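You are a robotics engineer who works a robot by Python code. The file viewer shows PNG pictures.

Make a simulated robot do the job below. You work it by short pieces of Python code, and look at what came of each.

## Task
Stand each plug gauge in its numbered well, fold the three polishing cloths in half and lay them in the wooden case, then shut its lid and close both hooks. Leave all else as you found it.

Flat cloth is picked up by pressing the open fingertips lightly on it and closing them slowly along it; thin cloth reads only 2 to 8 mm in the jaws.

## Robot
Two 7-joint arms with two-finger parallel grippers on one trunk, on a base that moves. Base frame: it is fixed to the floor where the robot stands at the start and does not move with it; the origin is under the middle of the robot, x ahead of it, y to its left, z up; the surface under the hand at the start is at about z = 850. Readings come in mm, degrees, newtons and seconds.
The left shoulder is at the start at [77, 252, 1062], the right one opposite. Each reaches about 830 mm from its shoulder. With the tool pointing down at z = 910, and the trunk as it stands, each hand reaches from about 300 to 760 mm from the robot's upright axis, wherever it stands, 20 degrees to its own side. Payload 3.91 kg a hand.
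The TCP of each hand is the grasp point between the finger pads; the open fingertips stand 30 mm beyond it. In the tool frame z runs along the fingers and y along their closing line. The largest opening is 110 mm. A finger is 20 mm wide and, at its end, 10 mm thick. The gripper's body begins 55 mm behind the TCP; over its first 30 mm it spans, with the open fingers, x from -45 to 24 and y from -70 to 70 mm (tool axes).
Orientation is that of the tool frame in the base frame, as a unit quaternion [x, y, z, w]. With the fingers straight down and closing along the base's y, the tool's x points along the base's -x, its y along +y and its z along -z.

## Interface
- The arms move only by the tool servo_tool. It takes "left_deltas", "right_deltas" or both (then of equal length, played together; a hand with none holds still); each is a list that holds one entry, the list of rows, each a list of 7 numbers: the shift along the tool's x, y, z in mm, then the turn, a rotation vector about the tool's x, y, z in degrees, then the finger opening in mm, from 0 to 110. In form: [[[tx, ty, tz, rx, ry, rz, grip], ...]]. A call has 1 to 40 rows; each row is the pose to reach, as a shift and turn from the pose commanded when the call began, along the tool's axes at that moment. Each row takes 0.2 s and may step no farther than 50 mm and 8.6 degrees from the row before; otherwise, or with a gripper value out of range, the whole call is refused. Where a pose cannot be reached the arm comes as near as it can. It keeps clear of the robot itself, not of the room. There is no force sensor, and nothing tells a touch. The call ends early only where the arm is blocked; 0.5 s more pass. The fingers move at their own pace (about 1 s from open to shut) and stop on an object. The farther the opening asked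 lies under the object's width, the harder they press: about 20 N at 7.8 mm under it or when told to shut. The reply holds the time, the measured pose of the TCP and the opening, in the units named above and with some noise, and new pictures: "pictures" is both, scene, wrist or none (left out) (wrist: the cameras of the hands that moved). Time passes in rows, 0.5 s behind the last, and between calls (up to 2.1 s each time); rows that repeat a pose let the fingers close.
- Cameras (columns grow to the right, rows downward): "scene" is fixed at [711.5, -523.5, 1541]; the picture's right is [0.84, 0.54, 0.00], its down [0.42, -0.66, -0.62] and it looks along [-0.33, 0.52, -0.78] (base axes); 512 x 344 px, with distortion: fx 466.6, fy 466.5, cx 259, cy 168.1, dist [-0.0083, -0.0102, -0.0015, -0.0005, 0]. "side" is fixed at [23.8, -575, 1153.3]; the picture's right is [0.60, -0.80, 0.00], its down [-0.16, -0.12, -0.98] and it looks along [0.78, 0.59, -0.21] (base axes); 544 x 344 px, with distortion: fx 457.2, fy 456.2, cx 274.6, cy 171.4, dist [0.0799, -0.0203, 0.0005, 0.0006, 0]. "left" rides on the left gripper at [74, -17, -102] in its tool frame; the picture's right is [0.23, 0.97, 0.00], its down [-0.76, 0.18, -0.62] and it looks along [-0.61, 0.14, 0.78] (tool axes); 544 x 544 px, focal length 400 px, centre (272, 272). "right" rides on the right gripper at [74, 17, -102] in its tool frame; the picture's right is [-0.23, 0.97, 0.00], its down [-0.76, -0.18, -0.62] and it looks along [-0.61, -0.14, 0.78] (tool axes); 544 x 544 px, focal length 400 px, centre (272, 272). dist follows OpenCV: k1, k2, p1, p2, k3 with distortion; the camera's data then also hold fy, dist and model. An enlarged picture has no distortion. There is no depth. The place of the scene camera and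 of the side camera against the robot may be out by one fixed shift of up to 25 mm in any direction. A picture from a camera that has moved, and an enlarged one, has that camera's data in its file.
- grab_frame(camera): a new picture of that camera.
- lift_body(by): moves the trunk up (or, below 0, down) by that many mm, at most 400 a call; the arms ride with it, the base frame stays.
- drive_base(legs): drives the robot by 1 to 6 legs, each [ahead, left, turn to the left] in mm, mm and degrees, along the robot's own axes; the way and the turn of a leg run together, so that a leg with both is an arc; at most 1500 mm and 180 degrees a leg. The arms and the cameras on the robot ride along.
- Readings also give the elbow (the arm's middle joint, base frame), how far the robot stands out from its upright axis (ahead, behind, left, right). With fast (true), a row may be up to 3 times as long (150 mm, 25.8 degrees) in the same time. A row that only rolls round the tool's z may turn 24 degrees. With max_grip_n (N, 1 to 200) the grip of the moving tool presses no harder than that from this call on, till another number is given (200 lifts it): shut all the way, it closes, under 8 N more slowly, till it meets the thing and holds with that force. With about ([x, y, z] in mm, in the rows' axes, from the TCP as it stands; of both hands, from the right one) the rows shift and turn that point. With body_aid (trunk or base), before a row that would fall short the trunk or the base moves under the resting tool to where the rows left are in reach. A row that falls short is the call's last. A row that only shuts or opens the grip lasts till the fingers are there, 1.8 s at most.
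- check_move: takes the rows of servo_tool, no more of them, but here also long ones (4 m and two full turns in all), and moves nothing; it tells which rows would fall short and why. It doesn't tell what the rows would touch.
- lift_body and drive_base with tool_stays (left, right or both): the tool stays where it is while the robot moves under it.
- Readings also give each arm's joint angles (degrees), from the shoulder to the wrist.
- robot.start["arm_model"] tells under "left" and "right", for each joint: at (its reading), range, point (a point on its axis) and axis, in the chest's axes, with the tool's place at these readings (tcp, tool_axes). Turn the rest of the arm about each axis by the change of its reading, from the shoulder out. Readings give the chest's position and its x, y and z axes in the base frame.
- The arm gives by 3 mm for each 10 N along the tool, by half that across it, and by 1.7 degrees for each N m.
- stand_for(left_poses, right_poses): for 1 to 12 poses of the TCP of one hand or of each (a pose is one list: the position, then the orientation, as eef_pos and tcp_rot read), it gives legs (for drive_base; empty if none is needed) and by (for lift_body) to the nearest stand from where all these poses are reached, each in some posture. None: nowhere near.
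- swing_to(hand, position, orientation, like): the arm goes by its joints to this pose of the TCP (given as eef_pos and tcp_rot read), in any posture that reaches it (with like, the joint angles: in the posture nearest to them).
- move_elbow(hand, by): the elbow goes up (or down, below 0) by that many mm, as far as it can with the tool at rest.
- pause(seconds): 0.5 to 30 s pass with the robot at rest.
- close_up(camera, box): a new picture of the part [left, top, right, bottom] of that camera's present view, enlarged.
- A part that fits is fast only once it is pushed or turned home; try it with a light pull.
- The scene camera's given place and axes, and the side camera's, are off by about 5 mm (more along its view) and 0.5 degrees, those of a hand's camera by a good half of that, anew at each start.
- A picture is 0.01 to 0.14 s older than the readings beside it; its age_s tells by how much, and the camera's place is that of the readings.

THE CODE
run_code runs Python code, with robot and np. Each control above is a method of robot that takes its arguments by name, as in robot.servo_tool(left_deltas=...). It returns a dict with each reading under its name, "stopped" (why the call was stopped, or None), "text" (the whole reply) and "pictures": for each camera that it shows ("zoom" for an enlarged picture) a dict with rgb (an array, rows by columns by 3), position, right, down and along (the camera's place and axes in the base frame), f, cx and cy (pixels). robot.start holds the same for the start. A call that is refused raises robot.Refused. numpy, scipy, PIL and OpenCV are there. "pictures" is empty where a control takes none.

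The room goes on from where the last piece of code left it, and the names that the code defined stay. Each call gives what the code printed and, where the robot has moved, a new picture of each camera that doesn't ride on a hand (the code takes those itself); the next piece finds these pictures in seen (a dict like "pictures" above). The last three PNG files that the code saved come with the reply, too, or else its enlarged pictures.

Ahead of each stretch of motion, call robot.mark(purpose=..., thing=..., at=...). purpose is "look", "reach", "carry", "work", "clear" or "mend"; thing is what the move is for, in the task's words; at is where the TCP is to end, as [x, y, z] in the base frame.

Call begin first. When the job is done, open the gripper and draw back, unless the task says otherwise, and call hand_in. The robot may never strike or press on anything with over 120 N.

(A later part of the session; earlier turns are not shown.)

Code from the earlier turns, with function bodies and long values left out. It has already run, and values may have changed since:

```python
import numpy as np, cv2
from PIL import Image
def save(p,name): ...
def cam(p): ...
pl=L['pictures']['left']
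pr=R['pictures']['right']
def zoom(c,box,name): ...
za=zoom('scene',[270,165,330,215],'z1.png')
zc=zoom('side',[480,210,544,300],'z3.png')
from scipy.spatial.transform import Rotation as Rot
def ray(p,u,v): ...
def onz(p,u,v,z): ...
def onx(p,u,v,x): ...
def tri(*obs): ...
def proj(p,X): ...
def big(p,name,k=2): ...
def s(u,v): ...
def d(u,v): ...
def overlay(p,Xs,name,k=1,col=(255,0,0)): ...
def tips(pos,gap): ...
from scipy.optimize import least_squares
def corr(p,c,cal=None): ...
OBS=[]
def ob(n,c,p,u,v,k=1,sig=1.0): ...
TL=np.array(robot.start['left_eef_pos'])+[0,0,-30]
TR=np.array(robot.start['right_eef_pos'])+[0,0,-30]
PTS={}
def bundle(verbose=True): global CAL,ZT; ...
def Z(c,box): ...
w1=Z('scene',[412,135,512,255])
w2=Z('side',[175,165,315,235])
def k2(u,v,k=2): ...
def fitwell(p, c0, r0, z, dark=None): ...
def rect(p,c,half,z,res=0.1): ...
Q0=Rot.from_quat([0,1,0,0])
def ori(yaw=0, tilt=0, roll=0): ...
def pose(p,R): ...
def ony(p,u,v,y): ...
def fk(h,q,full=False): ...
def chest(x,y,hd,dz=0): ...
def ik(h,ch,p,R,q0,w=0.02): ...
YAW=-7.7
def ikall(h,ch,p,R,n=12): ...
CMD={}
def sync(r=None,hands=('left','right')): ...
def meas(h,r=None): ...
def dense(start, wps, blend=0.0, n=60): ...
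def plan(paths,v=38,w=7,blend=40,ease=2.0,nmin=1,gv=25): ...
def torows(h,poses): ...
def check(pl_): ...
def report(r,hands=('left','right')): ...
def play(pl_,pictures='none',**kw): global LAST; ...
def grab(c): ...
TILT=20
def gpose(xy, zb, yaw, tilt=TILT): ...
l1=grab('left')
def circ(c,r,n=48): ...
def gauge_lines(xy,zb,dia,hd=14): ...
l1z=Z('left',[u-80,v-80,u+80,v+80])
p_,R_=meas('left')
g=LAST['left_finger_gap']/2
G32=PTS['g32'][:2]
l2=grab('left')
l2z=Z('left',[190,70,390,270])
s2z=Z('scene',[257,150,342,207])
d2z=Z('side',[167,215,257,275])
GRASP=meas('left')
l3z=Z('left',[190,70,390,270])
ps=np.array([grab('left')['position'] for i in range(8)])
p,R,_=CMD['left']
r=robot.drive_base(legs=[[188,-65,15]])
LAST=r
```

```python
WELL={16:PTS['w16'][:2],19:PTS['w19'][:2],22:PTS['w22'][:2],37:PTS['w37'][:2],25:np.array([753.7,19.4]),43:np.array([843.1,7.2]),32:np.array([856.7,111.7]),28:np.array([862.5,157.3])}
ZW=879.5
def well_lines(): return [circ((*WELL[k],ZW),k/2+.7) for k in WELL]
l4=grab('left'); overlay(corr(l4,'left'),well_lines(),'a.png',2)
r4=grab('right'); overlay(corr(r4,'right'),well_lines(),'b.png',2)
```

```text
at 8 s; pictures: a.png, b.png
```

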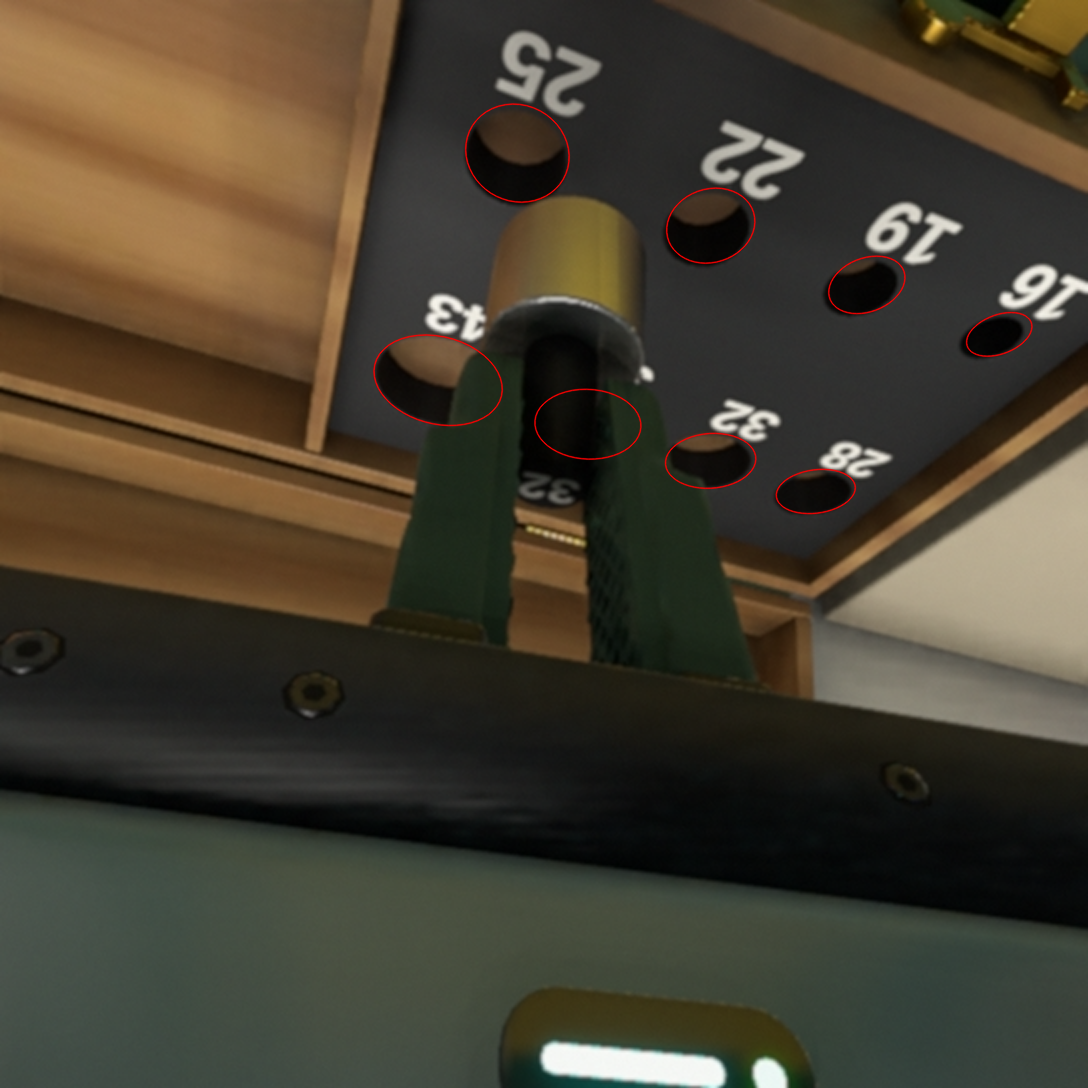

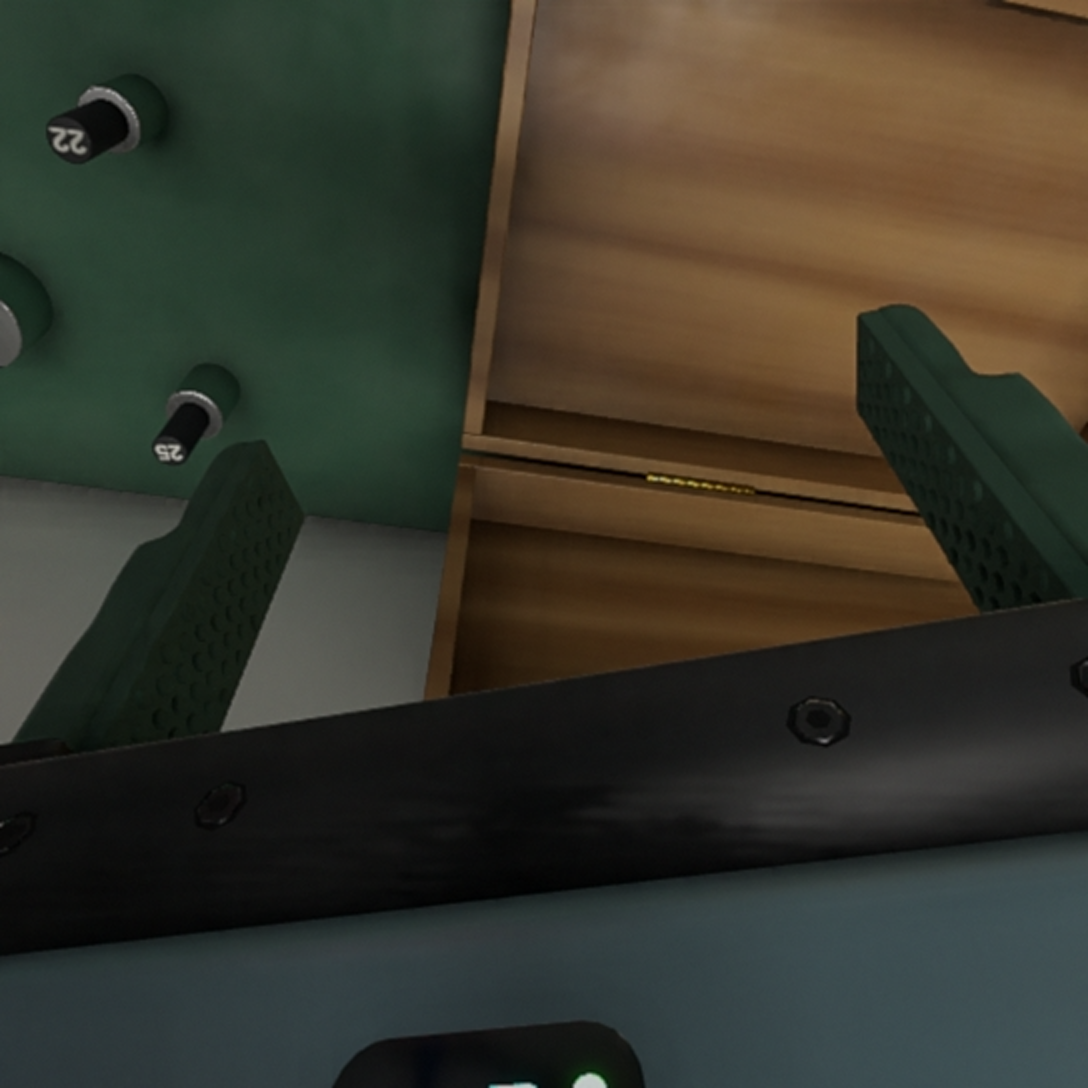

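```python
from scipy.ndimage import map_coordinates, gaussian_filter
def edges(p,P,N,search=1.5,sign=0,minq=2.0,sm=1.0):
    # P: 3D points, N: 3D outward directions; returns pixel edge points
    g=gaussian_filter(p['rgb'].astype(float),(sm,sm,0)); out=[]
    for X,n in zip(P,N):
        a=proj(p,X); b=proj(p,X+n); L=np.linalg.norm(b-a); dvec=(b-a)/L
        ts=np.arange(-search*L-2,search*L+2,.25); q=a+ts[:,None]*dvec
        if q.min()<1 or q[:,0].max()>g.shape[1]-2 or q[:,1].max()>g.shape[0]-2: out.append([np.nan]*2); continue
        v=np.stack([map_coordinates(g[...,c],[q[:,1],q[:,0]],order=1) for c in range(3)],1)
        dv=np.gradient(gaussian_filter(v,(2,0)),axis=0)*4; m=np.linalg.norm(dv,axis=1)
        i=np.argmax(m)
        out.append(q[i] if m[i]>minq and 0<i<len(m)-1 else [np.nan]*2)
    return np.array(out)
def fitcircle(p,c,r,z,search=1.5,angs=None,fixr=False,**kw):
    angs=np.radians(np.arange(0,360,6) if angs is None else angs); N=np.stack([np.cos(angs),np.sin(angs),0*angs],1)
    E=edges(p,np.array([*c,z])+r*N,N,search,**kw); E=E[~np.isnan(E[:,0])]
    if len(E)<8: return None
    Q=np.array([onz(p,u,v,z)[:2] for u,v in E])
    so=least_squares(lambda x:np.linalg.norm(Q-x[:2],axis=1)-(r if fixr else x[2]),[*c,r],loss='cauchy',f_scale=.1)
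    ok=np.abs(so.fun)<.25
    return so.x,int(ok.sum()),E[ok],Q[ok]
def zoom_at(c,X,half,base=None):
    base=base or corr(grab(c),c); u,v=proj(base,X); H,W=base['rgb'].shape[:2]
    u=np.clip(u,half,W-half); v=np.clip(v,half,H-half)
    return Z(c,[float(u-half),float(v-half),float(u+half),float(v+half)])
WE={}
for k in WELL:
    f=fitcircle(corr(w1,'scene'),WELL[k],k/2+.7,ZW)
    zz=zoom_at('left',(*WELL[k],ZW),50,corr(l4,'left')); f2=fitcircle(corr(zz,'left'),WELL[k],k/2+.7,ZW)
    print(k,None if f is None else (f[0].round(2).tolist(),f[1]),None if f2 is None else (f2[0].round(2).tolist(),f2[1]))
l4z=Z('left',[190,70,390,270])
Image.fromarray(np.hstack([l3z['rgb'],l4z['rgb']])).save('a.png')
```

```text
16 ([773.89, 170.33, 8.55], 59) ([775.87, 169.67, 8.69], 40)
19 ([767.62, 123.66, 10.05], 53) ([769.47, 123.12, 10.19], 51)
22 ([760.97, 73.91, 11.62], 57) ([762.74, 73.73, 11.67], 53)
37 ([850.06, 62.0, 19.11], 57) ([850.3, 61.28, 18.68], 7)
25 ([753.67, 19.35, 13.13], 58) ([755.34, 19.49, 13.16], 56)
43 ([842.77, 7.42, 22.09], 55) ([843.72, 7.59, 21.96], 36)
32 ([856.84, 111.67, 16.66], 37) ([858.12, 111.06, 16.59], 35)
28 ([863.48, 158.41, 15.03], 16) ([864.45, 157.49, 14.62], 51)
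at 8 s; pictures: a.png
```

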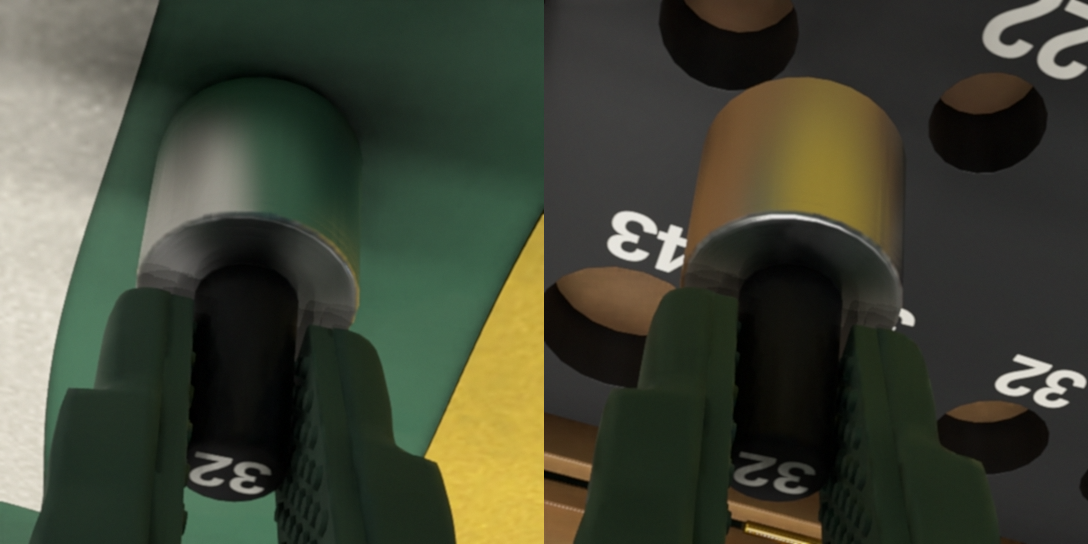

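```python
for k,v in {16:(773.9,170.3),19:(767.6,123.7),22:(761.0,73.9),25:(753.7,19.35),37:(850.06,62.0),43:(842.8,7.4),32:(856.8,111.7),28:(863.2,158.3)}.items(): WELL[k]=np.array(v)
def camM(p): return np.array([p['right'],p['down'],p['along']]).T
def repose(p,q):
    # picture p seen with the camera pose of q
    o=dict(p); o.update({k:q[k] for k in('position','right','down','along')}); return o
L3=corr(l3z,'left'); L4=repose(corr(l4z,'left'),L3)
for P_ in (L3,L4):
    f=fitcircle(P_,(529.5,-83.5),15.7,852.5,angs=np.arange(100,250,3)); print(f[0].round(2).tolist(),f[1])
FOOT=camM(L3).T@(np.array([*f[0][:2],851])-L3['position']); print(FOOT)
print('foot in tool',GRASP[1].inv().apply(np.array([*f[0][:2],851])-GRASP[0]), 'nominal',ori(YAW,TILT).inv().apply(np.array([0,0,0])-gpose((0,0),0,YAW)[0]))
p,R=gpose(WELL[32]+[1.3,-.5],ZW+12,YAW)
pl_=plan({'left':[(p+[-20,-12,22],ori(YAW+1,TILT),0),(p,R,0)]},v=32,blend=30); c=check(pl_)
if 'every row' in c['text']:
    r=play(pl_)
    l5=grab('left'); l5z=Z('left',[190,30,390,230]); big(l5z,'b.png'); overlay(corr(l5,'left'),well_lines(),'a.png',2)
```

```text
[530.58, -83.66, 15.61] 40
[530.43, -83.81, 15.56] 45
[  5.6 -59.8 167.5]
foot in tool [17.5 -1.9 65.9] nominal [17.3 -0.  65.5]
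CHECK every row is in reach
t 10.1 stopped None
left [852.  111.9 960. ] err [ 0.  -0.1  1.1] rot err [-0.1 -0.1 -0.2] gap 14.4 q [128.0, 2.0, -86.0, 55.0, 82.0, -80.0, 32.0] elb [531.3, 288.6, 1098.3]
at 10 s; pictures: scene, side, b.png, a.png
```

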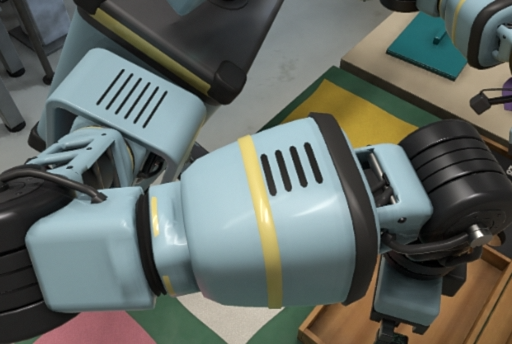

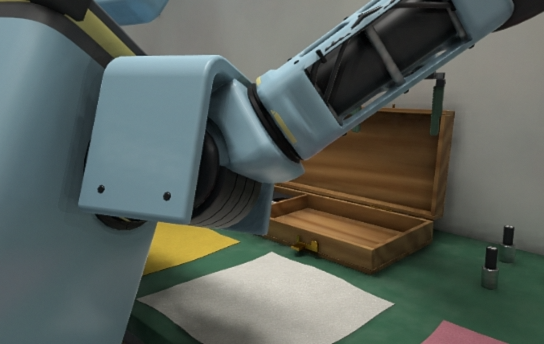

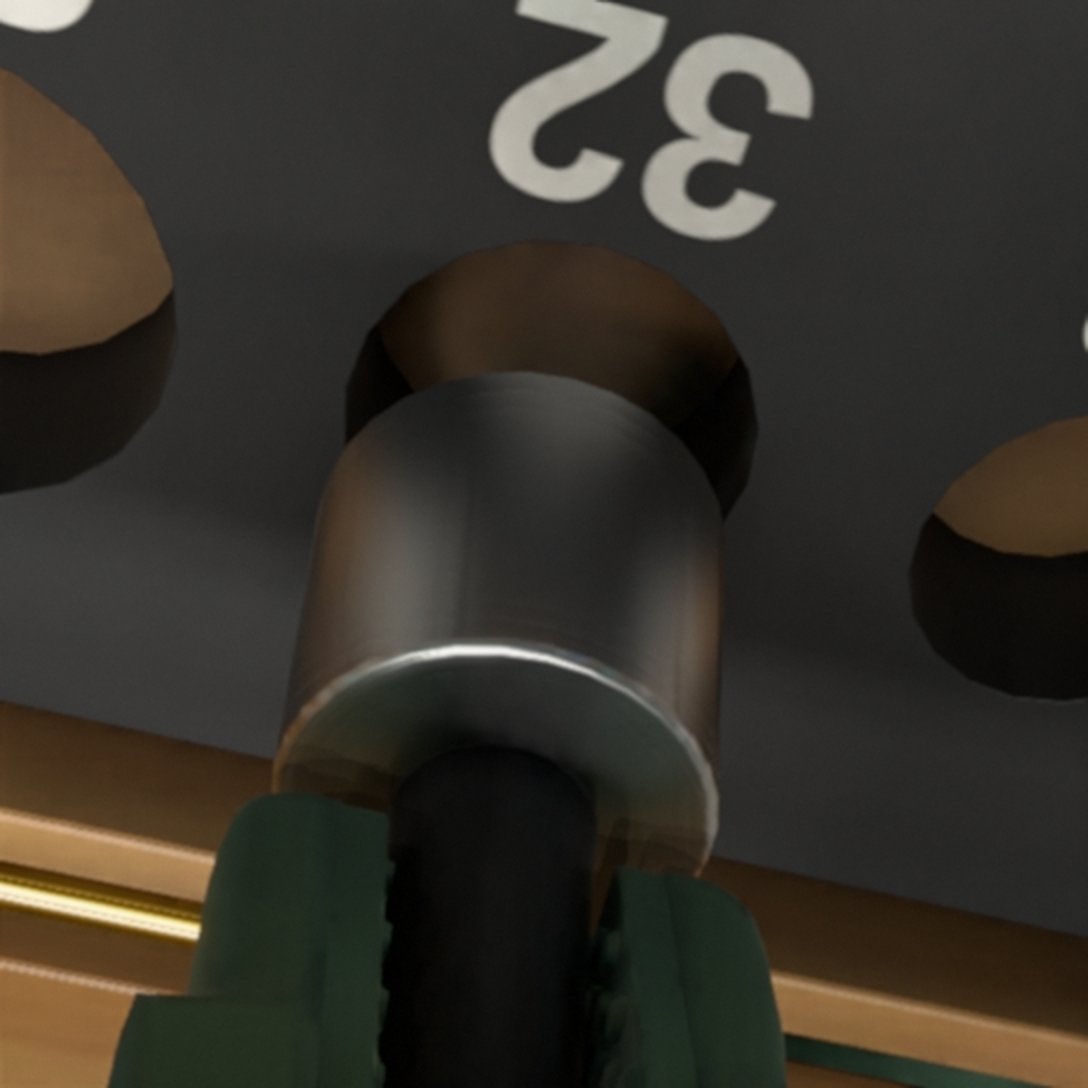

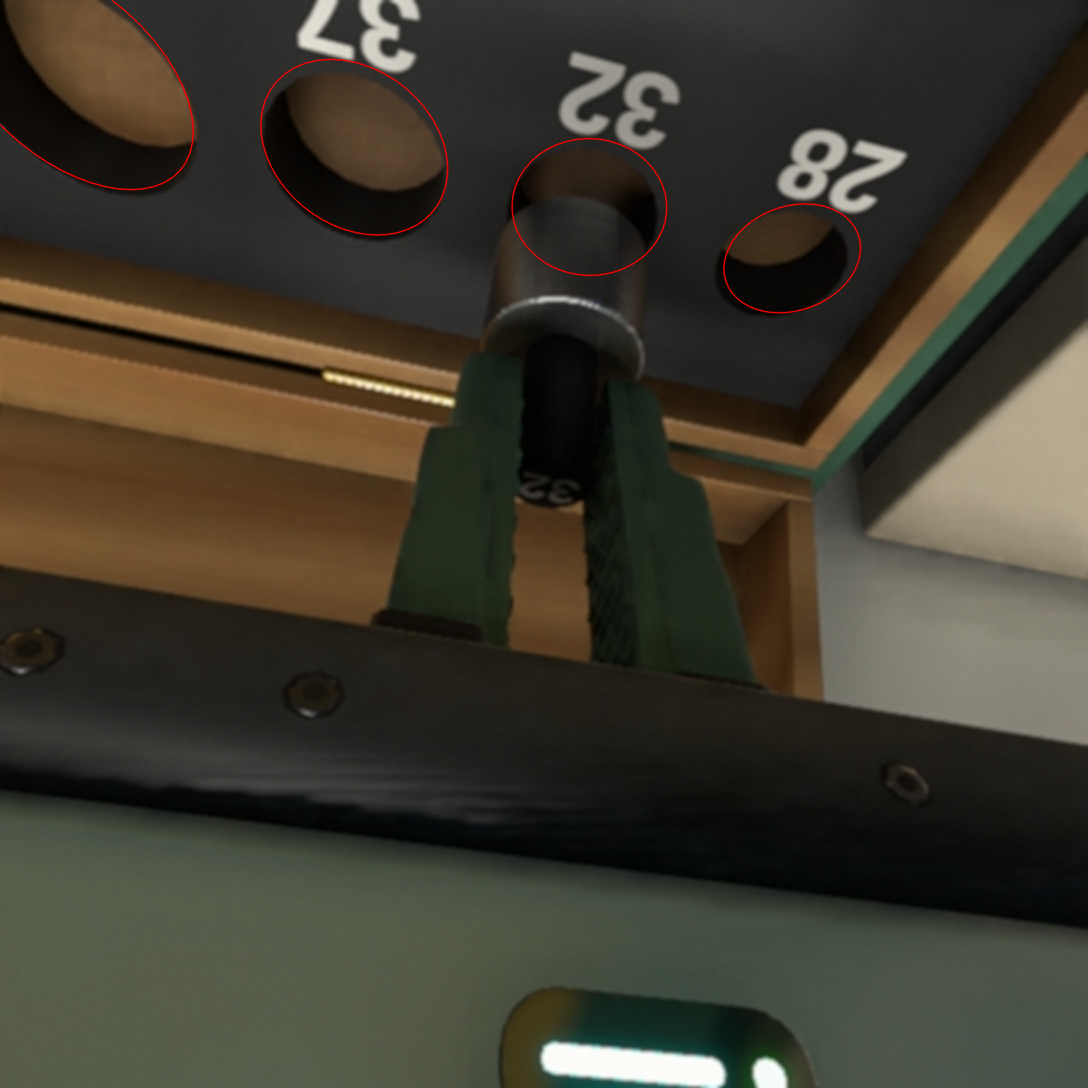

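```python
def fitplate(c,keys,off=(0,0,0),name='a.png',withyaw=False):
    full=corr(grab(c),c); obs=[]
    off=np.array(off,float)
    for k in keys:
        u,v=proj(full,np.array([*WELL[k],ZW])+off)
        if not(-10<u<554 and -10<v<330): continue
        half=max(46,min(110,1.0*400*k/np.linalg.norm(np.array([*WELL[k],ZW])-full['position'])))
        zz=corr(zoom_at(c,np.array([*WELL[k],ZW])+off,half,full),c)
        f=fitcircle(zz,WELL[k]+off[:2],k/2+.6,ZW+off[2],search=3.0,angs=np.arange(0,360,4))
        if f is None or f[1]<20: continue
        f=fitcircle(zz,f[0][:2],f[0][2],ZW+off[2],search=.6,angs=np.arange(0,360,4),minq=1.0)
        print(k,(f[0]-[*WELL[k],k/2+.6]).round(2).tolist(),f[1]); obs.append((k,zz,f[2]))
    RAYS=[(k,zz['position'],np.array([ray(zz,u,v)[1] for u,v in E])) for k,zz,E in obs]
    def res(x):
        out=[]
        for k,o,D in RAYS:
            Q=o+D*((ZW+x[2]-o[2])/D[:,2])[:,None]
            out+=list(np.linalg.norm(Q[:,:2]-WELL[k]-x[:2],axis=1)-(k/2+.6))
        return np.array(out)
    so=least_squares(res,off,loss='cauchy',f_scale=.15)
    print('plate offset',so.x.round(2).tolist(),'med res',np.median(np.abs(so.fun)).round(2))
    return so.x,full
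off,full=fitplate('left',[43,37,32,28],(1.5,-1,0))
foot=full['position']+camM(full)@FOOT; print('foot',foot,'well',np.array([*WELL[32],ZW])+off)
```

```text
43 [2.25, 0.73, -0.38] 54
37 [2.28, -0.27, -0.2] 89
32 [2.3, -1.08, -0.01] 57
28 [2.14, -1.57, -0.05] 89
plate offset [3.63, -0.84, -2.02] med res 0.12
foot [858.6 109.  893.2] well [860.4 110.9 877.5]
at 10 s; pictures: 081_zoom.png, 082_zoom.png, 083_zoom.png
```

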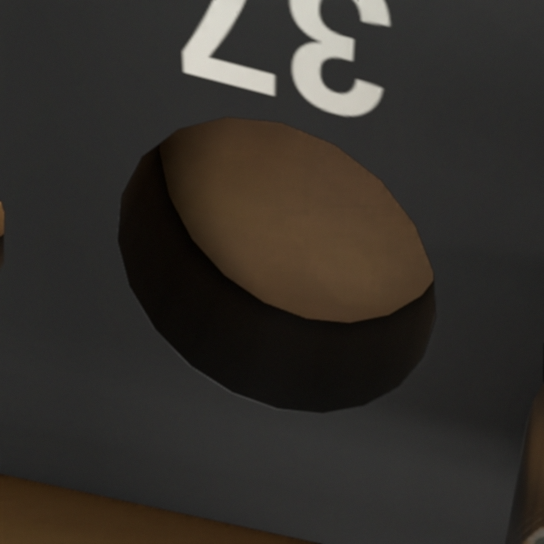

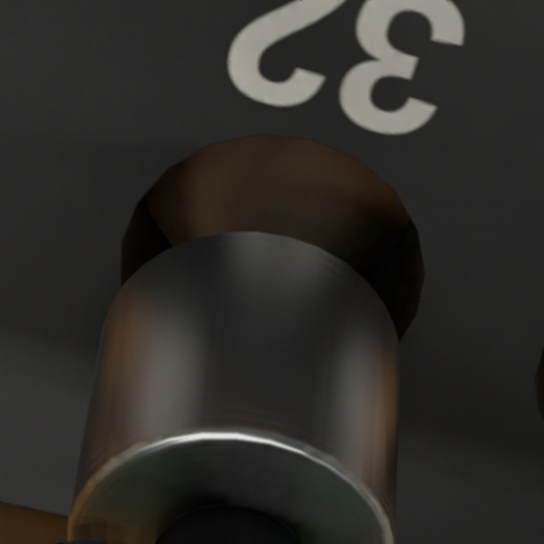

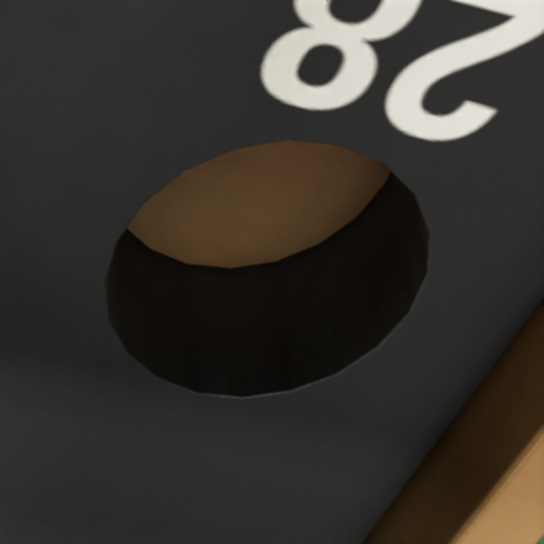

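```python
def toolcam(c):
    p=corr(grab(c),c); P,R=meas(c)
    return R.inv().apply(p['position']-P), R.inv().as_matrix()@camM(p)
tc,tM=toolcam('left'); print(tc)
def intool(pic,u,v,z,c='left',k=2):
    u,v=k2(u,v,k); d=tM@np.array([(u-pic['cx'])/pic['f'],(v-pic['cy'])/pic['f'],1]); return tc+d*(z-tc[2])/d[2]
for nm,pic,g,pts_ in [('110',pl,110,[(254,303),(843,431),(253,403),(803,511)]),('50',l1,50.1,[(425,340),(699,400),(666,480)]),('30',l2z,30.4,[(272,573),(731,673),(646,913)]),('14',l3z,14.4,[(385,598),(620,650)])]:
    print(nm,g,[intool(pic,*a,30).round(2).tolist()[:2] for a in pts_])
```

```text
[  71.4  -20.7 -103.2]
110 110 [[8.24, -56.86], [8.06, 53.05], [-11.52, -56.88], [-11.27, 53.64]]
50 50.1 [[8.22, -27.38], [8.05, 23.91], [-10.39, 23.67]]
30 30.4 [[8.4, -17.48], [8.34, 14.09], [-11.67, 14.02]]
14 14.4 [[8.36, -9.88], [8.27, 6.3]]
at 10 s; pictures: none, as the robot has not moved
```

```python
NOM={'left':np.array([74,-17,-102.]),'right':np.array([74,17,-102.])}
nm_={'left':np.array([[0.23,0.97,0],[-0.76,0.18,-0.62],[-0.61,0.14,0.78]]).T}
def tcp_from(p,h,R): return p['position']-R.apply(NOM[h])
print('start',tcp_from(pl,'left',Q0),robot.start['left_eef_pos'], tcp_from(pr,'right',Q0),robot.start['right_eef_pos'])
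R=ori(YAW,TILT)
print('l1',tcp_from(l1,'left',R),'cmd 523.3 -82.3 959.9 meas 523.8 -83 960.5')
print('l2',tcp_from(l2,'left',R),'cmd 523.8 -82.0 918.4 meas 522.6 -83.9 918.2')
print('l3',tcp_from(l3z,'left',R),'cmd 524.8 -80.5 918.4 meas 524.7 -81.2 918.9')
print('l4',tcp_from(l4,'left',ori(YAW+6.9,TILT)),'meas 735.2, 34.5, 997.2')
print('l5',tcp_from(l5,'left',R),'cmd 852 112 958.9 meas 852 111.9 960')
for n in 'pl l1 l2 l3z l4 l5'.split():
    p=eval(n); print(n,p['position'],np.round(p['along'],4).tolist())
g=robot.grab_frame(camera='left'); print(g.keys()); print(g['pictures']['left']['position'])
```

```text
start [ 529.4   85.3 1052.4] [529.9, 83.9, 1051.1] [ 457.  -380.9 1093.9] [457.3, -382.4, 1094.3]
l1 [523.5 -82.2 960.8] cmd 523.3 -82.3 959.9 meas 523.8 -83 960.5
l2 [523.8 -82.4 919.3] cmd 523.8 -82.0 918.4 meas 522.6 -83.9 918.2
l3 [524.5 -81.8 919.1] cmd 524.8 -80.5 918.4 meas 524.7 -81.2 918.9
l4 [734.9  34.5 999.1] meas 735.2, 34.5, 997.2
l5 [852.6 111.3 961.3] cmd 852 112 958.9 meas 852 111.9 960
pl [ 455.4   68.3 1154.4] [0.6075, 0.1413, -0.7817]
l1 [ 417.7  -85.1 1031.3] [0.8494, 0.0274, -0.5271]
l2 [418.  -85.3 989.8] [0.8503, 0.0275, -0.5257]
l3z [418.7 -84.7 989.6] [0.85, 0.0273, -0.5262]
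l4 [ 630.2   19.  1069.6] [0.8392, 0.1318, -0.5277]
l5 [ 746.8  108.4 1031.8] [0.85, 0.0259, -0.526]
dict_keys(['stopped', 'text', 'taken', 'pictures'])
[ 746.8  108.4 1031.8]
at 10 s; pictures: none, as the robot has not moved
```

```python
def mnom(s):
    r=np.array([0.228*s,0.9737,0]); a=np.array([-0.608,0.1416*s,0.7813]); r/=np.linalg.norm(r); a-=r*(a@r); a/=np.linalg.norm(a)
    return np.array([r,np.cross(a,r),a]).T
MN={'left':mnom(1),'right':mnom(-1)}; NOM={'left':np.array([74,-17.3,-102.4]),'right':np.array([74,17.3,-102.4])}
def tcp_of(p,h):
    R=Rot.from_matrix(camM(p)@MN[h].T); return p['position']-R.apply(NOM[h]),R
def true_tcp(h): return tcp_of(grab(h),h)
print(tcp_of(pl,'left')[0],tcp_of(pr,'right')[0],tcp_of(l1,'left')[0],tcp_of(l2,'left')[0])
OBS[:]=[o for o in OBS if isinstance(o[0],str) or o[1] in('scene','side')]
TL2=tcp_of(pl,'left')[0]+[0,0,-30]; TR2=tcp_of(pr,'right')[0]+[0,0,-30]
for i,o in enumerate(OBS):
    if not isinstance(o[0],str):
        X=o[0]; X=X-TL+TL2 if X[1]>-100 else X-TR+TR2; OBS[i]=(X,)+o[1:]
def tipob(h,pic,g,lst,sig):
    P,R=tcp_of(pic,h)
    for sx,sy,u,v in lst: ob(P+R.apply([sx*9.8,sy*(g/2+.6),30]),h,pic,u,v,2,sig)
tipob('left',pl,110,[(1,-1,254,303),(-1,-1,253,403),(1,1,843,431),(-1,1,803,511)],.7)
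tipob('left',l1,50.1,[(1,-1,425,340),(1,1,699,400)],.7)
tipob('left',l2z,30.4,[(1,-1,272,573),(1,1,731,673),(-1,1,646,913)],2)
tipob('right',pr,110.2,[(1,1,857,314),(-1,1,857,411),(1,-1,264,439),(-1,-1,305,517)],.7)
ob('g32','left',l2z,486,951,2,1.5)
def wellob(c,pic,k,xy,sig=.3):
    u,v=proj(corr(pic,c),(*xy,ZW)); OBS.append(('w%d'%k,c,pic,u,v,sig))
OBS[:]=[o for o in OBS if not(isinstance(o[0],str) and o[0][0]=='w' and o[1]=='scene')]
for k in (16,19,22,25,37,43,32): wellob('scene',w1,k,WELL[k],.4)
for k,xy in {16:(775.87,169.67),19:(769.47,123.12),22:(762.74,73.73),25:(755.34,19.49),43:(843.72,7.59),32:(858.12,111.06),28:(864.45,157.49)}.items(): wellob('left',l4,k,xy,.4)
for k,dd in {43:(2.25,.73),37:(2.28,-.27),32:(2.3,-1.08),28:(2.14,-1.57)}.items(): wellob('left',l5,k,WELL[k]+dd,.5)
ob('w32','side',w2,590,283,2,.7); ob('w28','side',w2,492,259,2,.7)
bundle()
```

```text
[ 529.4   85.5 1052. ] [ 457.1 -381.1 1093.5] [523.6 -82.1 960.3] [524.  -82.3 919. ]
cloth z 852.6038497903559 shift [10.  -7.6  4.2]
scene [12.64, -6.21, 7.67, -0.01, 0.36, -0.01]
side [8.07, -9.38, 1.29, 0.16, -0.22, 0.29]
left [-1.06, 0.48, -1.6, -0.23, -0.21, 0.04]
right [-1.75, -0.67, -1.78, -0.07, -0.14, -0.12]
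cFL [721.3 211.1 893.8]
cFR [ 651.  -302.7  892.7]
g32 [529.8 -81.5 910.3]
tPfl [ 585.7 -430.5  852.3]
tWfl [ 634.6 -121.4  852.7]
tWfr [ 587.7 -366.   852.5]
tWnl [388.5 -73.6 852.7]
tYfl [670.  205.8 852.7]
tYfr [641.  -42.7 852.7]
tYnl [422.3 235.5 852.6]
tYnr [392.5  -9.2 852.5]
w16 [774.7 170.4 880.9]
w19 [768.4 124.1 880.7]
w22 [761.9  74.8 880.4]
w25 [754.6  20.5 879.9]
w28 [863.9 158.  880.9]
w32 [857.7 111.9 880.9]
w37 [851.2  62.8 880.4]
w43 [844.1   8.6 879.7]
[('tip', 'side', [-2.3, -0.7]), ('tip', 'scene', [2.0, -1.6]), ('cFR', 'right', [0.2, 1.7]), ('g32', 'left', [0.1, 1.7]), ('tip', 'left', [1.6, -0.3]), ('g32', 'left', [-0.1, -1.6])]
at 10 s; pictures: none, as the robot has not moved
```

```python
ZW=880.4
for k in WELL: 
    X=PTS['w%d'%k]; WELL[k]=X[:2].copy()
off,full=fitplate('left',[43,37,32,28],(0,0,0))
L3=corr(l3z,'left'); L4=repose(corr(l4z,'left'),L3)
f=fitcircle(L4,(529.8,-82.5),15.7,852.5,angs=np.arange(100,250,3)); print(f[0].round(2).tolist(),f[1])
FOOT=camM(L3).T@(np.array([*f[0][:2],851])-L3['position'])
P,R=tcp_of(l3z,'left'); print('foot in tool',R.inv().apply(np.array([*f[0][:2],851])-P))
foot=full['position']+camM(full)@FOOT; wl=np.array([*WELL[32],ZW])+off; print('foot',foot,'well',wl,'d',wl-foot)
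overlay(corr(l5z,'left'),[circ(wl,16.6),circ(foot+[0,0,1.5],15.7),circ(foot+[0,0,29.3],15.7)],'a.png',2)
```

```text
43 [-0.37, 0.44, -0.26] 54
37 [0.01, 0.05, -0.13] 89
32 [0.21, -0.07, -0.06] 61
28 [0.5, -0.04, -0.0] 90
plate offset [0.35, -0.02, -0.14] med res 0.17
[529.97, -82.56, 15.65] 43
foot in tool [18.1 -0.  65.5]
foot [858.1 110.3 893.2] well [858.  111.9 880.3] d [ -0.1   1.6 -13. ]
at 10 s; pictures: a.png
```

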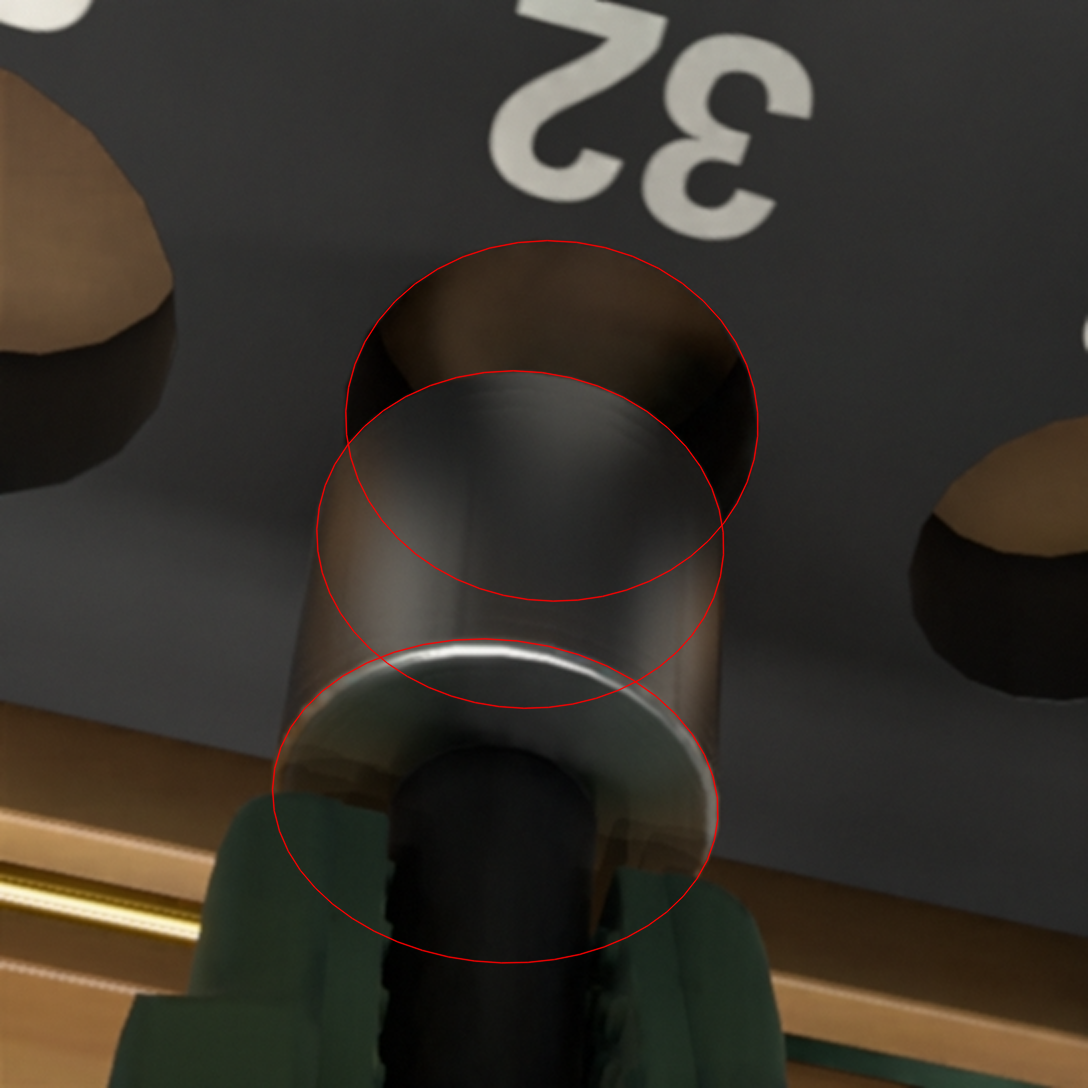

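```python
p,R,_=CMD['left']; p=p+[0,1.6,0]
r=play({'left':[[p+[0,0,-z],R,0] for z in (4,9,13,16,19)]})
full=corr(grab('left'),'left'); foot=full['position']+camM(full)@FOOT; print('foot',foot)
l6z=Z('left',[190,30,390,230]); overlay(corr(l6z,'left'),[circ(wl,16.6),circ(foot+[0,0,1.5],15.7),circ(foot+[0,0,29.3],15.7)],'a.png',2)
```

```text
t 11.4 stopped None
left [851.5 114.1 941.8] err [-0.5  0.5  1.9] rot err [-0.1  0.2 -0.1] gap 14.4 q [127.0, 2.0, -86.0, 56.0, 81.0, -78.0, 32.0] elb [531.1, 294.2, 1088.4]
foot [856.5 112.9 873.9]
at 11 s; pictures: scene, side, a.png
```

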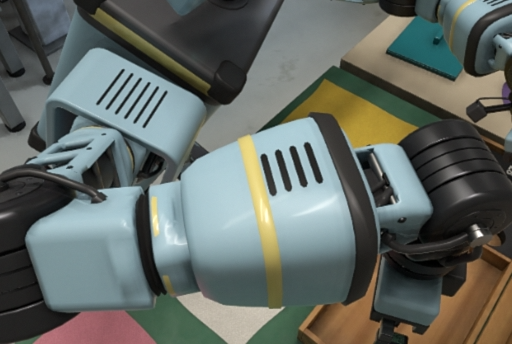

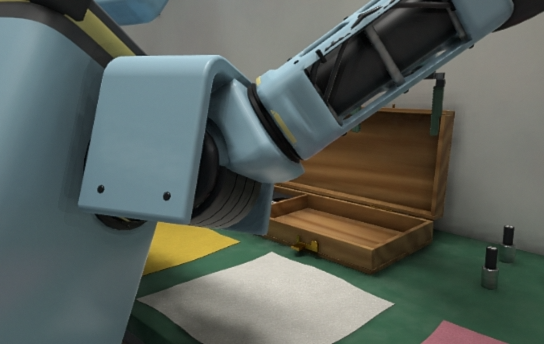

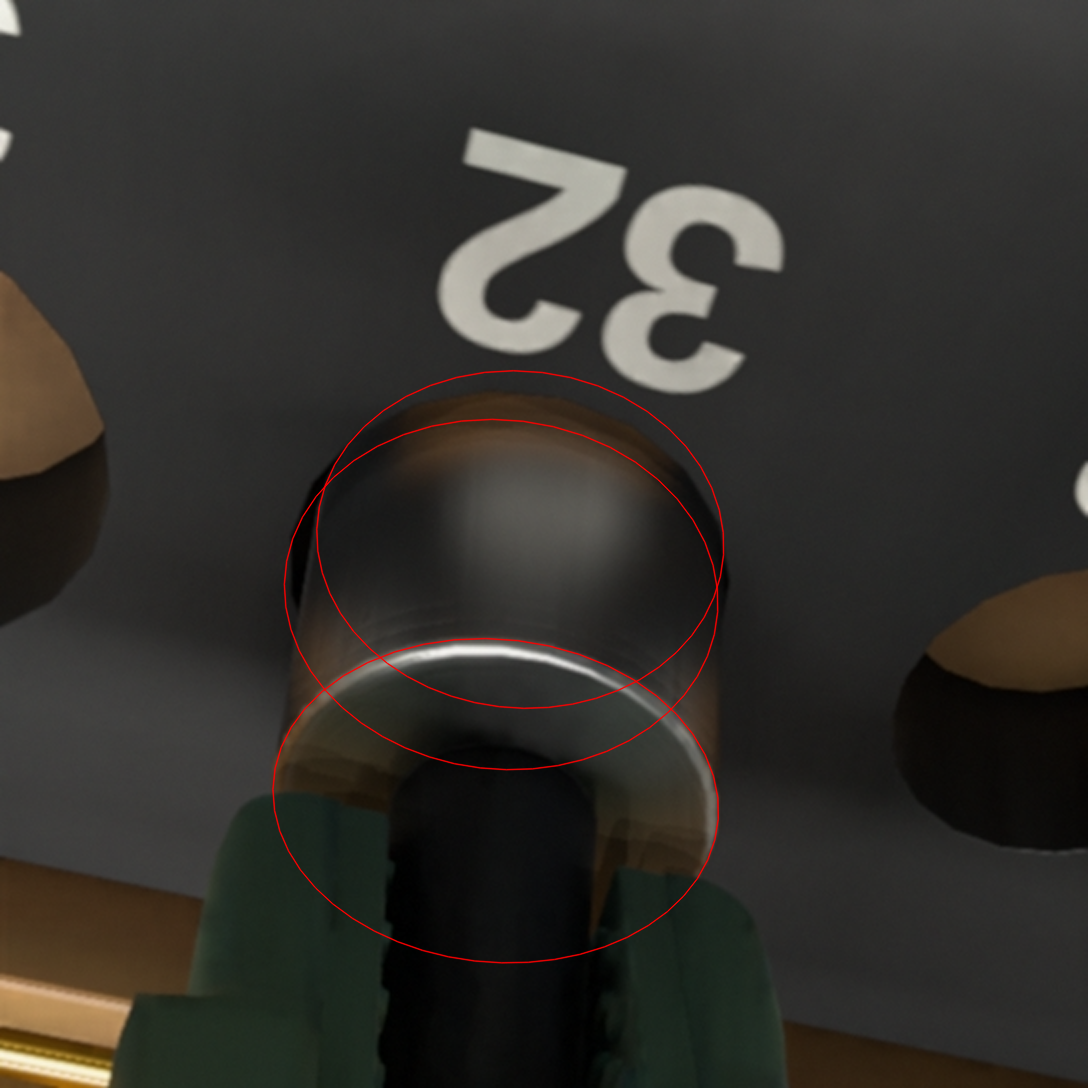

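```python
L5=corr(l5z,'left')
for z in (857,859,861,863):
    print(z,np.linalg.norm(onz(L5,*k2(1045,556),z)[:2]-WELL[28]-off[:2])-14.6, np.linalg.norm(onz(L5,*k2(40,353),z)[:2]-WELL[37]-off[:2])-19.1)
```

```text
857 3.432703101652974 2.3780164223868674
859 1.8019929269398158 1.010035406536538
861 0.17859084894397625 -0.33449054562514036
863 -1.4347993684984441 -1.6501388965253554
at 11 s; pictures: none, as the robot has not moved
```

```python
p,R,_=CMD['left']
r=play({'left':[[p+[0,0,-z],R,0] for z in (5,10,13)]})
robot.mark(purpose='clear',thing='plug gauge 32',at=[510,270,1010])
p,R,_=CMD['left']
r=play({'left':[[p,R,28],[p,R,28]]+[[p+[-z*.15,0,z],R,28] for z in (10,28,48)]})
l7=grab('left'); big(l7,'a.png')
pl_=plan({'left':[(p+[-60,25,85],ori(YAW-10,17),35),((510,270,1010),ori(-75,0),50)]},v=42,w=7.5,blend=60); c=check(pl_)
```

```text
t 12.3 stopped None
left [853.4 113.8 927.9] err [1.4 0.2 1. ] rot err [-0.1  0.2 -0.1] gap 14.4 q [125.0, 3.0, -87.0, 57.0, 80.0, -77.0, 32.0] elb [532.7, 296.9, 1080.3]
t 14.0 stopped None
left [846.1 113.3 976.9] err [ 1.3 -0.3  2. ] rot err [-0.1  0.2 -0.2] gap 28.3 q [130.0, 3.0, -86.0, 57.0, 83.0, -81.0, 32.0] elb [527.5, 295.5, 1110.2]
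CHECK every row is in reach
at 14 s; pictures: scene, side, a.png
```

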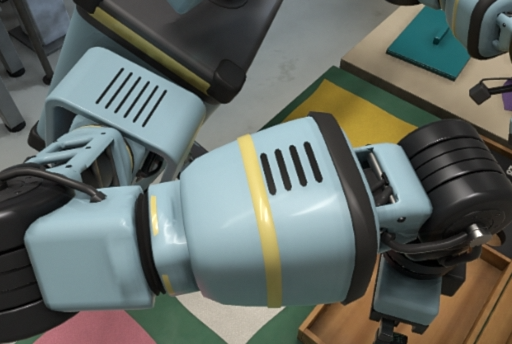

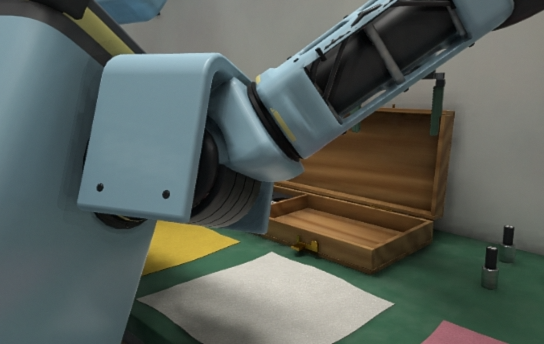

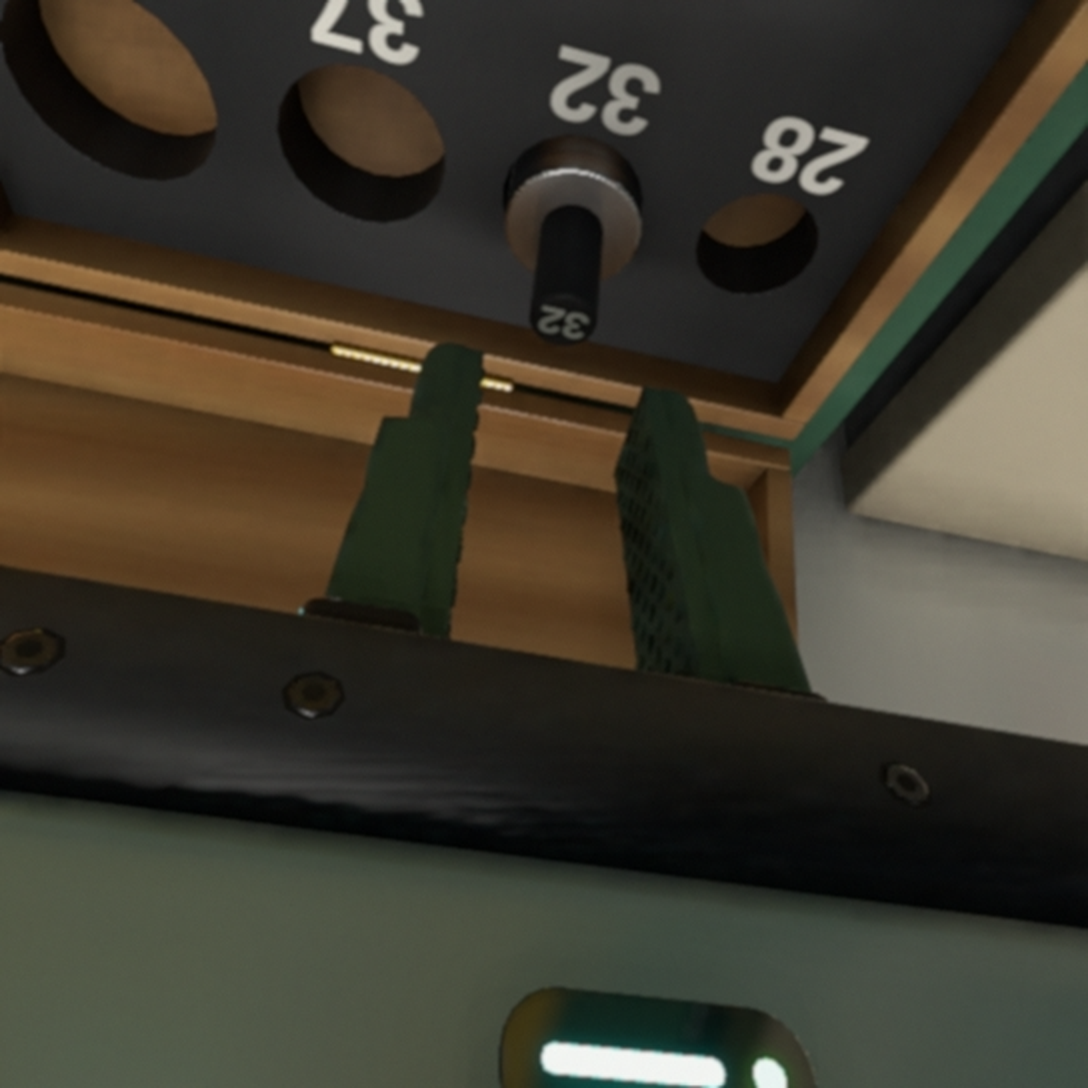

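```python
r=play(pl_)
def chnow(): return np.array(LAST['chest position']),np.array(LAST['chest axes']).T
R4=corr(r4,'right')
print('g22',tri((corr(zc,'side'),312,147),(R4,*k2(68,139))),'g25',tri((corr(zc,'side'),377,64),(R4,*k2(169,451))))
pa,Ra=gpose((721,-451),851+75,YAW); pa=pa+[-12,0,0]
q0=np.array(LAST['right_joint angles']); q1,e,el=ik('right',chnow(),pa,Ra,np.array([120,90,-79,112,86,-89,41.])); print(pa,q1,e,el)
c_,A_=chnow()
for t in np.linspace(0,1,9):
    P,M,pts_=fk('right',q0+(q1-q0)*t,True); print(c_+A_@P,(A_@M)[:,2].round(2).tolist(),c_+A_@pts_[3])
```

```text
t 16.9 stopped None
left [ 508.4  271.  1009.8] err [-1.6  1.  -0.2] rot err [-0.2 -0.4 -0. ] gap 49.4 q [133.0, 54.0, -74.0, 128.0, 110.0, -105.0, -12.0] elb [347.6, 519.5, 1111.3]
g22 (array([ 724.6, -451.2,  909.3]), [0.2, 0.2]) g25 (array([ 844.5, -450.1,  909.2]), [0.2, 0.2])
[ 702.9 -450.2  993.4] [119.4 100.5 -66.7 121.   87.4 -92.6  42.5] 0.0063033397600455315 [ 388.5 -594.6 1075.7]
[ 735.9 -293.1 1093.6] [0.0, 0.0, -1.0] [ 497.4 -486.7 1252.1]
[ 726.7 -354.7 1102. ] [0.08, -0.05, -1.0] [ 456.1 -513.3 1250.1]
[ 712.3 -407.6 1099.9] [0.13, -0.08, -0.99] [ 419.6 -537.3 1236.3]
[ 697.4 -448.2 1087.2] [0.17, -0.09, -0.98] [ 390.7 -557.9 1213.1]
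[ 686.2 -474.4 1066.9] [0.2, -0.08, -0.98] [ 371.3 -574.2 1183.7]
[ 681.3 -485.8 1043. ] [0.22, -0.07, -0.97] [ 362.2 -585.8 1151.8]
[ 683.4 -483.8 1020.4] [0.25, -0.06, -0.97] [ 363.1 -592.8 1121.1]
[ 691.3 -470.7 1003.1] [0.29, -0.05, -0.96] [ 372.6 -595.5 1094.9]
[ 702.9 -450.2  993.5] [0.34, -0.05, -0.94] [ 388.5 -594.6 1075.7]
at 17 s; pictures: scene, side
```

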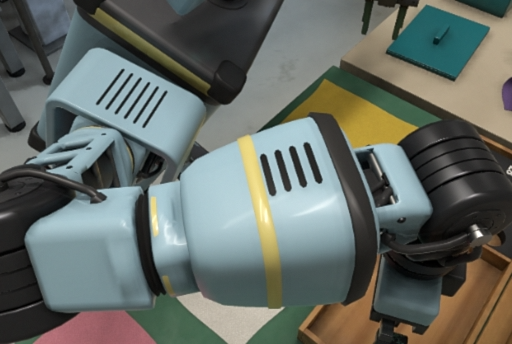

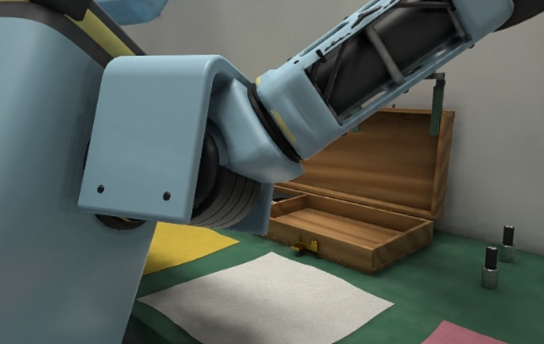

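```python
robot.mark(purpose='reach',thing='plug gauge 22',at=gpose((723,-451),851,YAW)[0].tolist())
r=robot.swing_to(hand='right',position=pa.tolist(),orientation=Ra.as_quat().tolist(),like=q1.tolist()); LAST=r
CMD['right']=[pa,Ra,110.]; report(r)
r5=grab('right'); big(r5,'a.png')
```

```text
t 21.3 stopped None
left [ 508.3  271.9 1010.7] err [-1.7  1.9  0.7] rot err [-0.2 -0.4  0.1] gap 49.4 q [133.0, 54.0, -74.0, 128.0, 110.0, -104.0, -12.0] elb [347.6, 519.5, 1111.3]
right [ 704.9 -450.5  993. ] err [ 2.  -0.3 -0.4] rot err [0.1 0.3 0. ] gap 110.2 q [114.0, 101.0, -62.0, 121.0, 88.0, -91.0, 42.0] elb [385.5, -592.3, 1081.8]
at 21 s; pictures: scene, side, a.png
```

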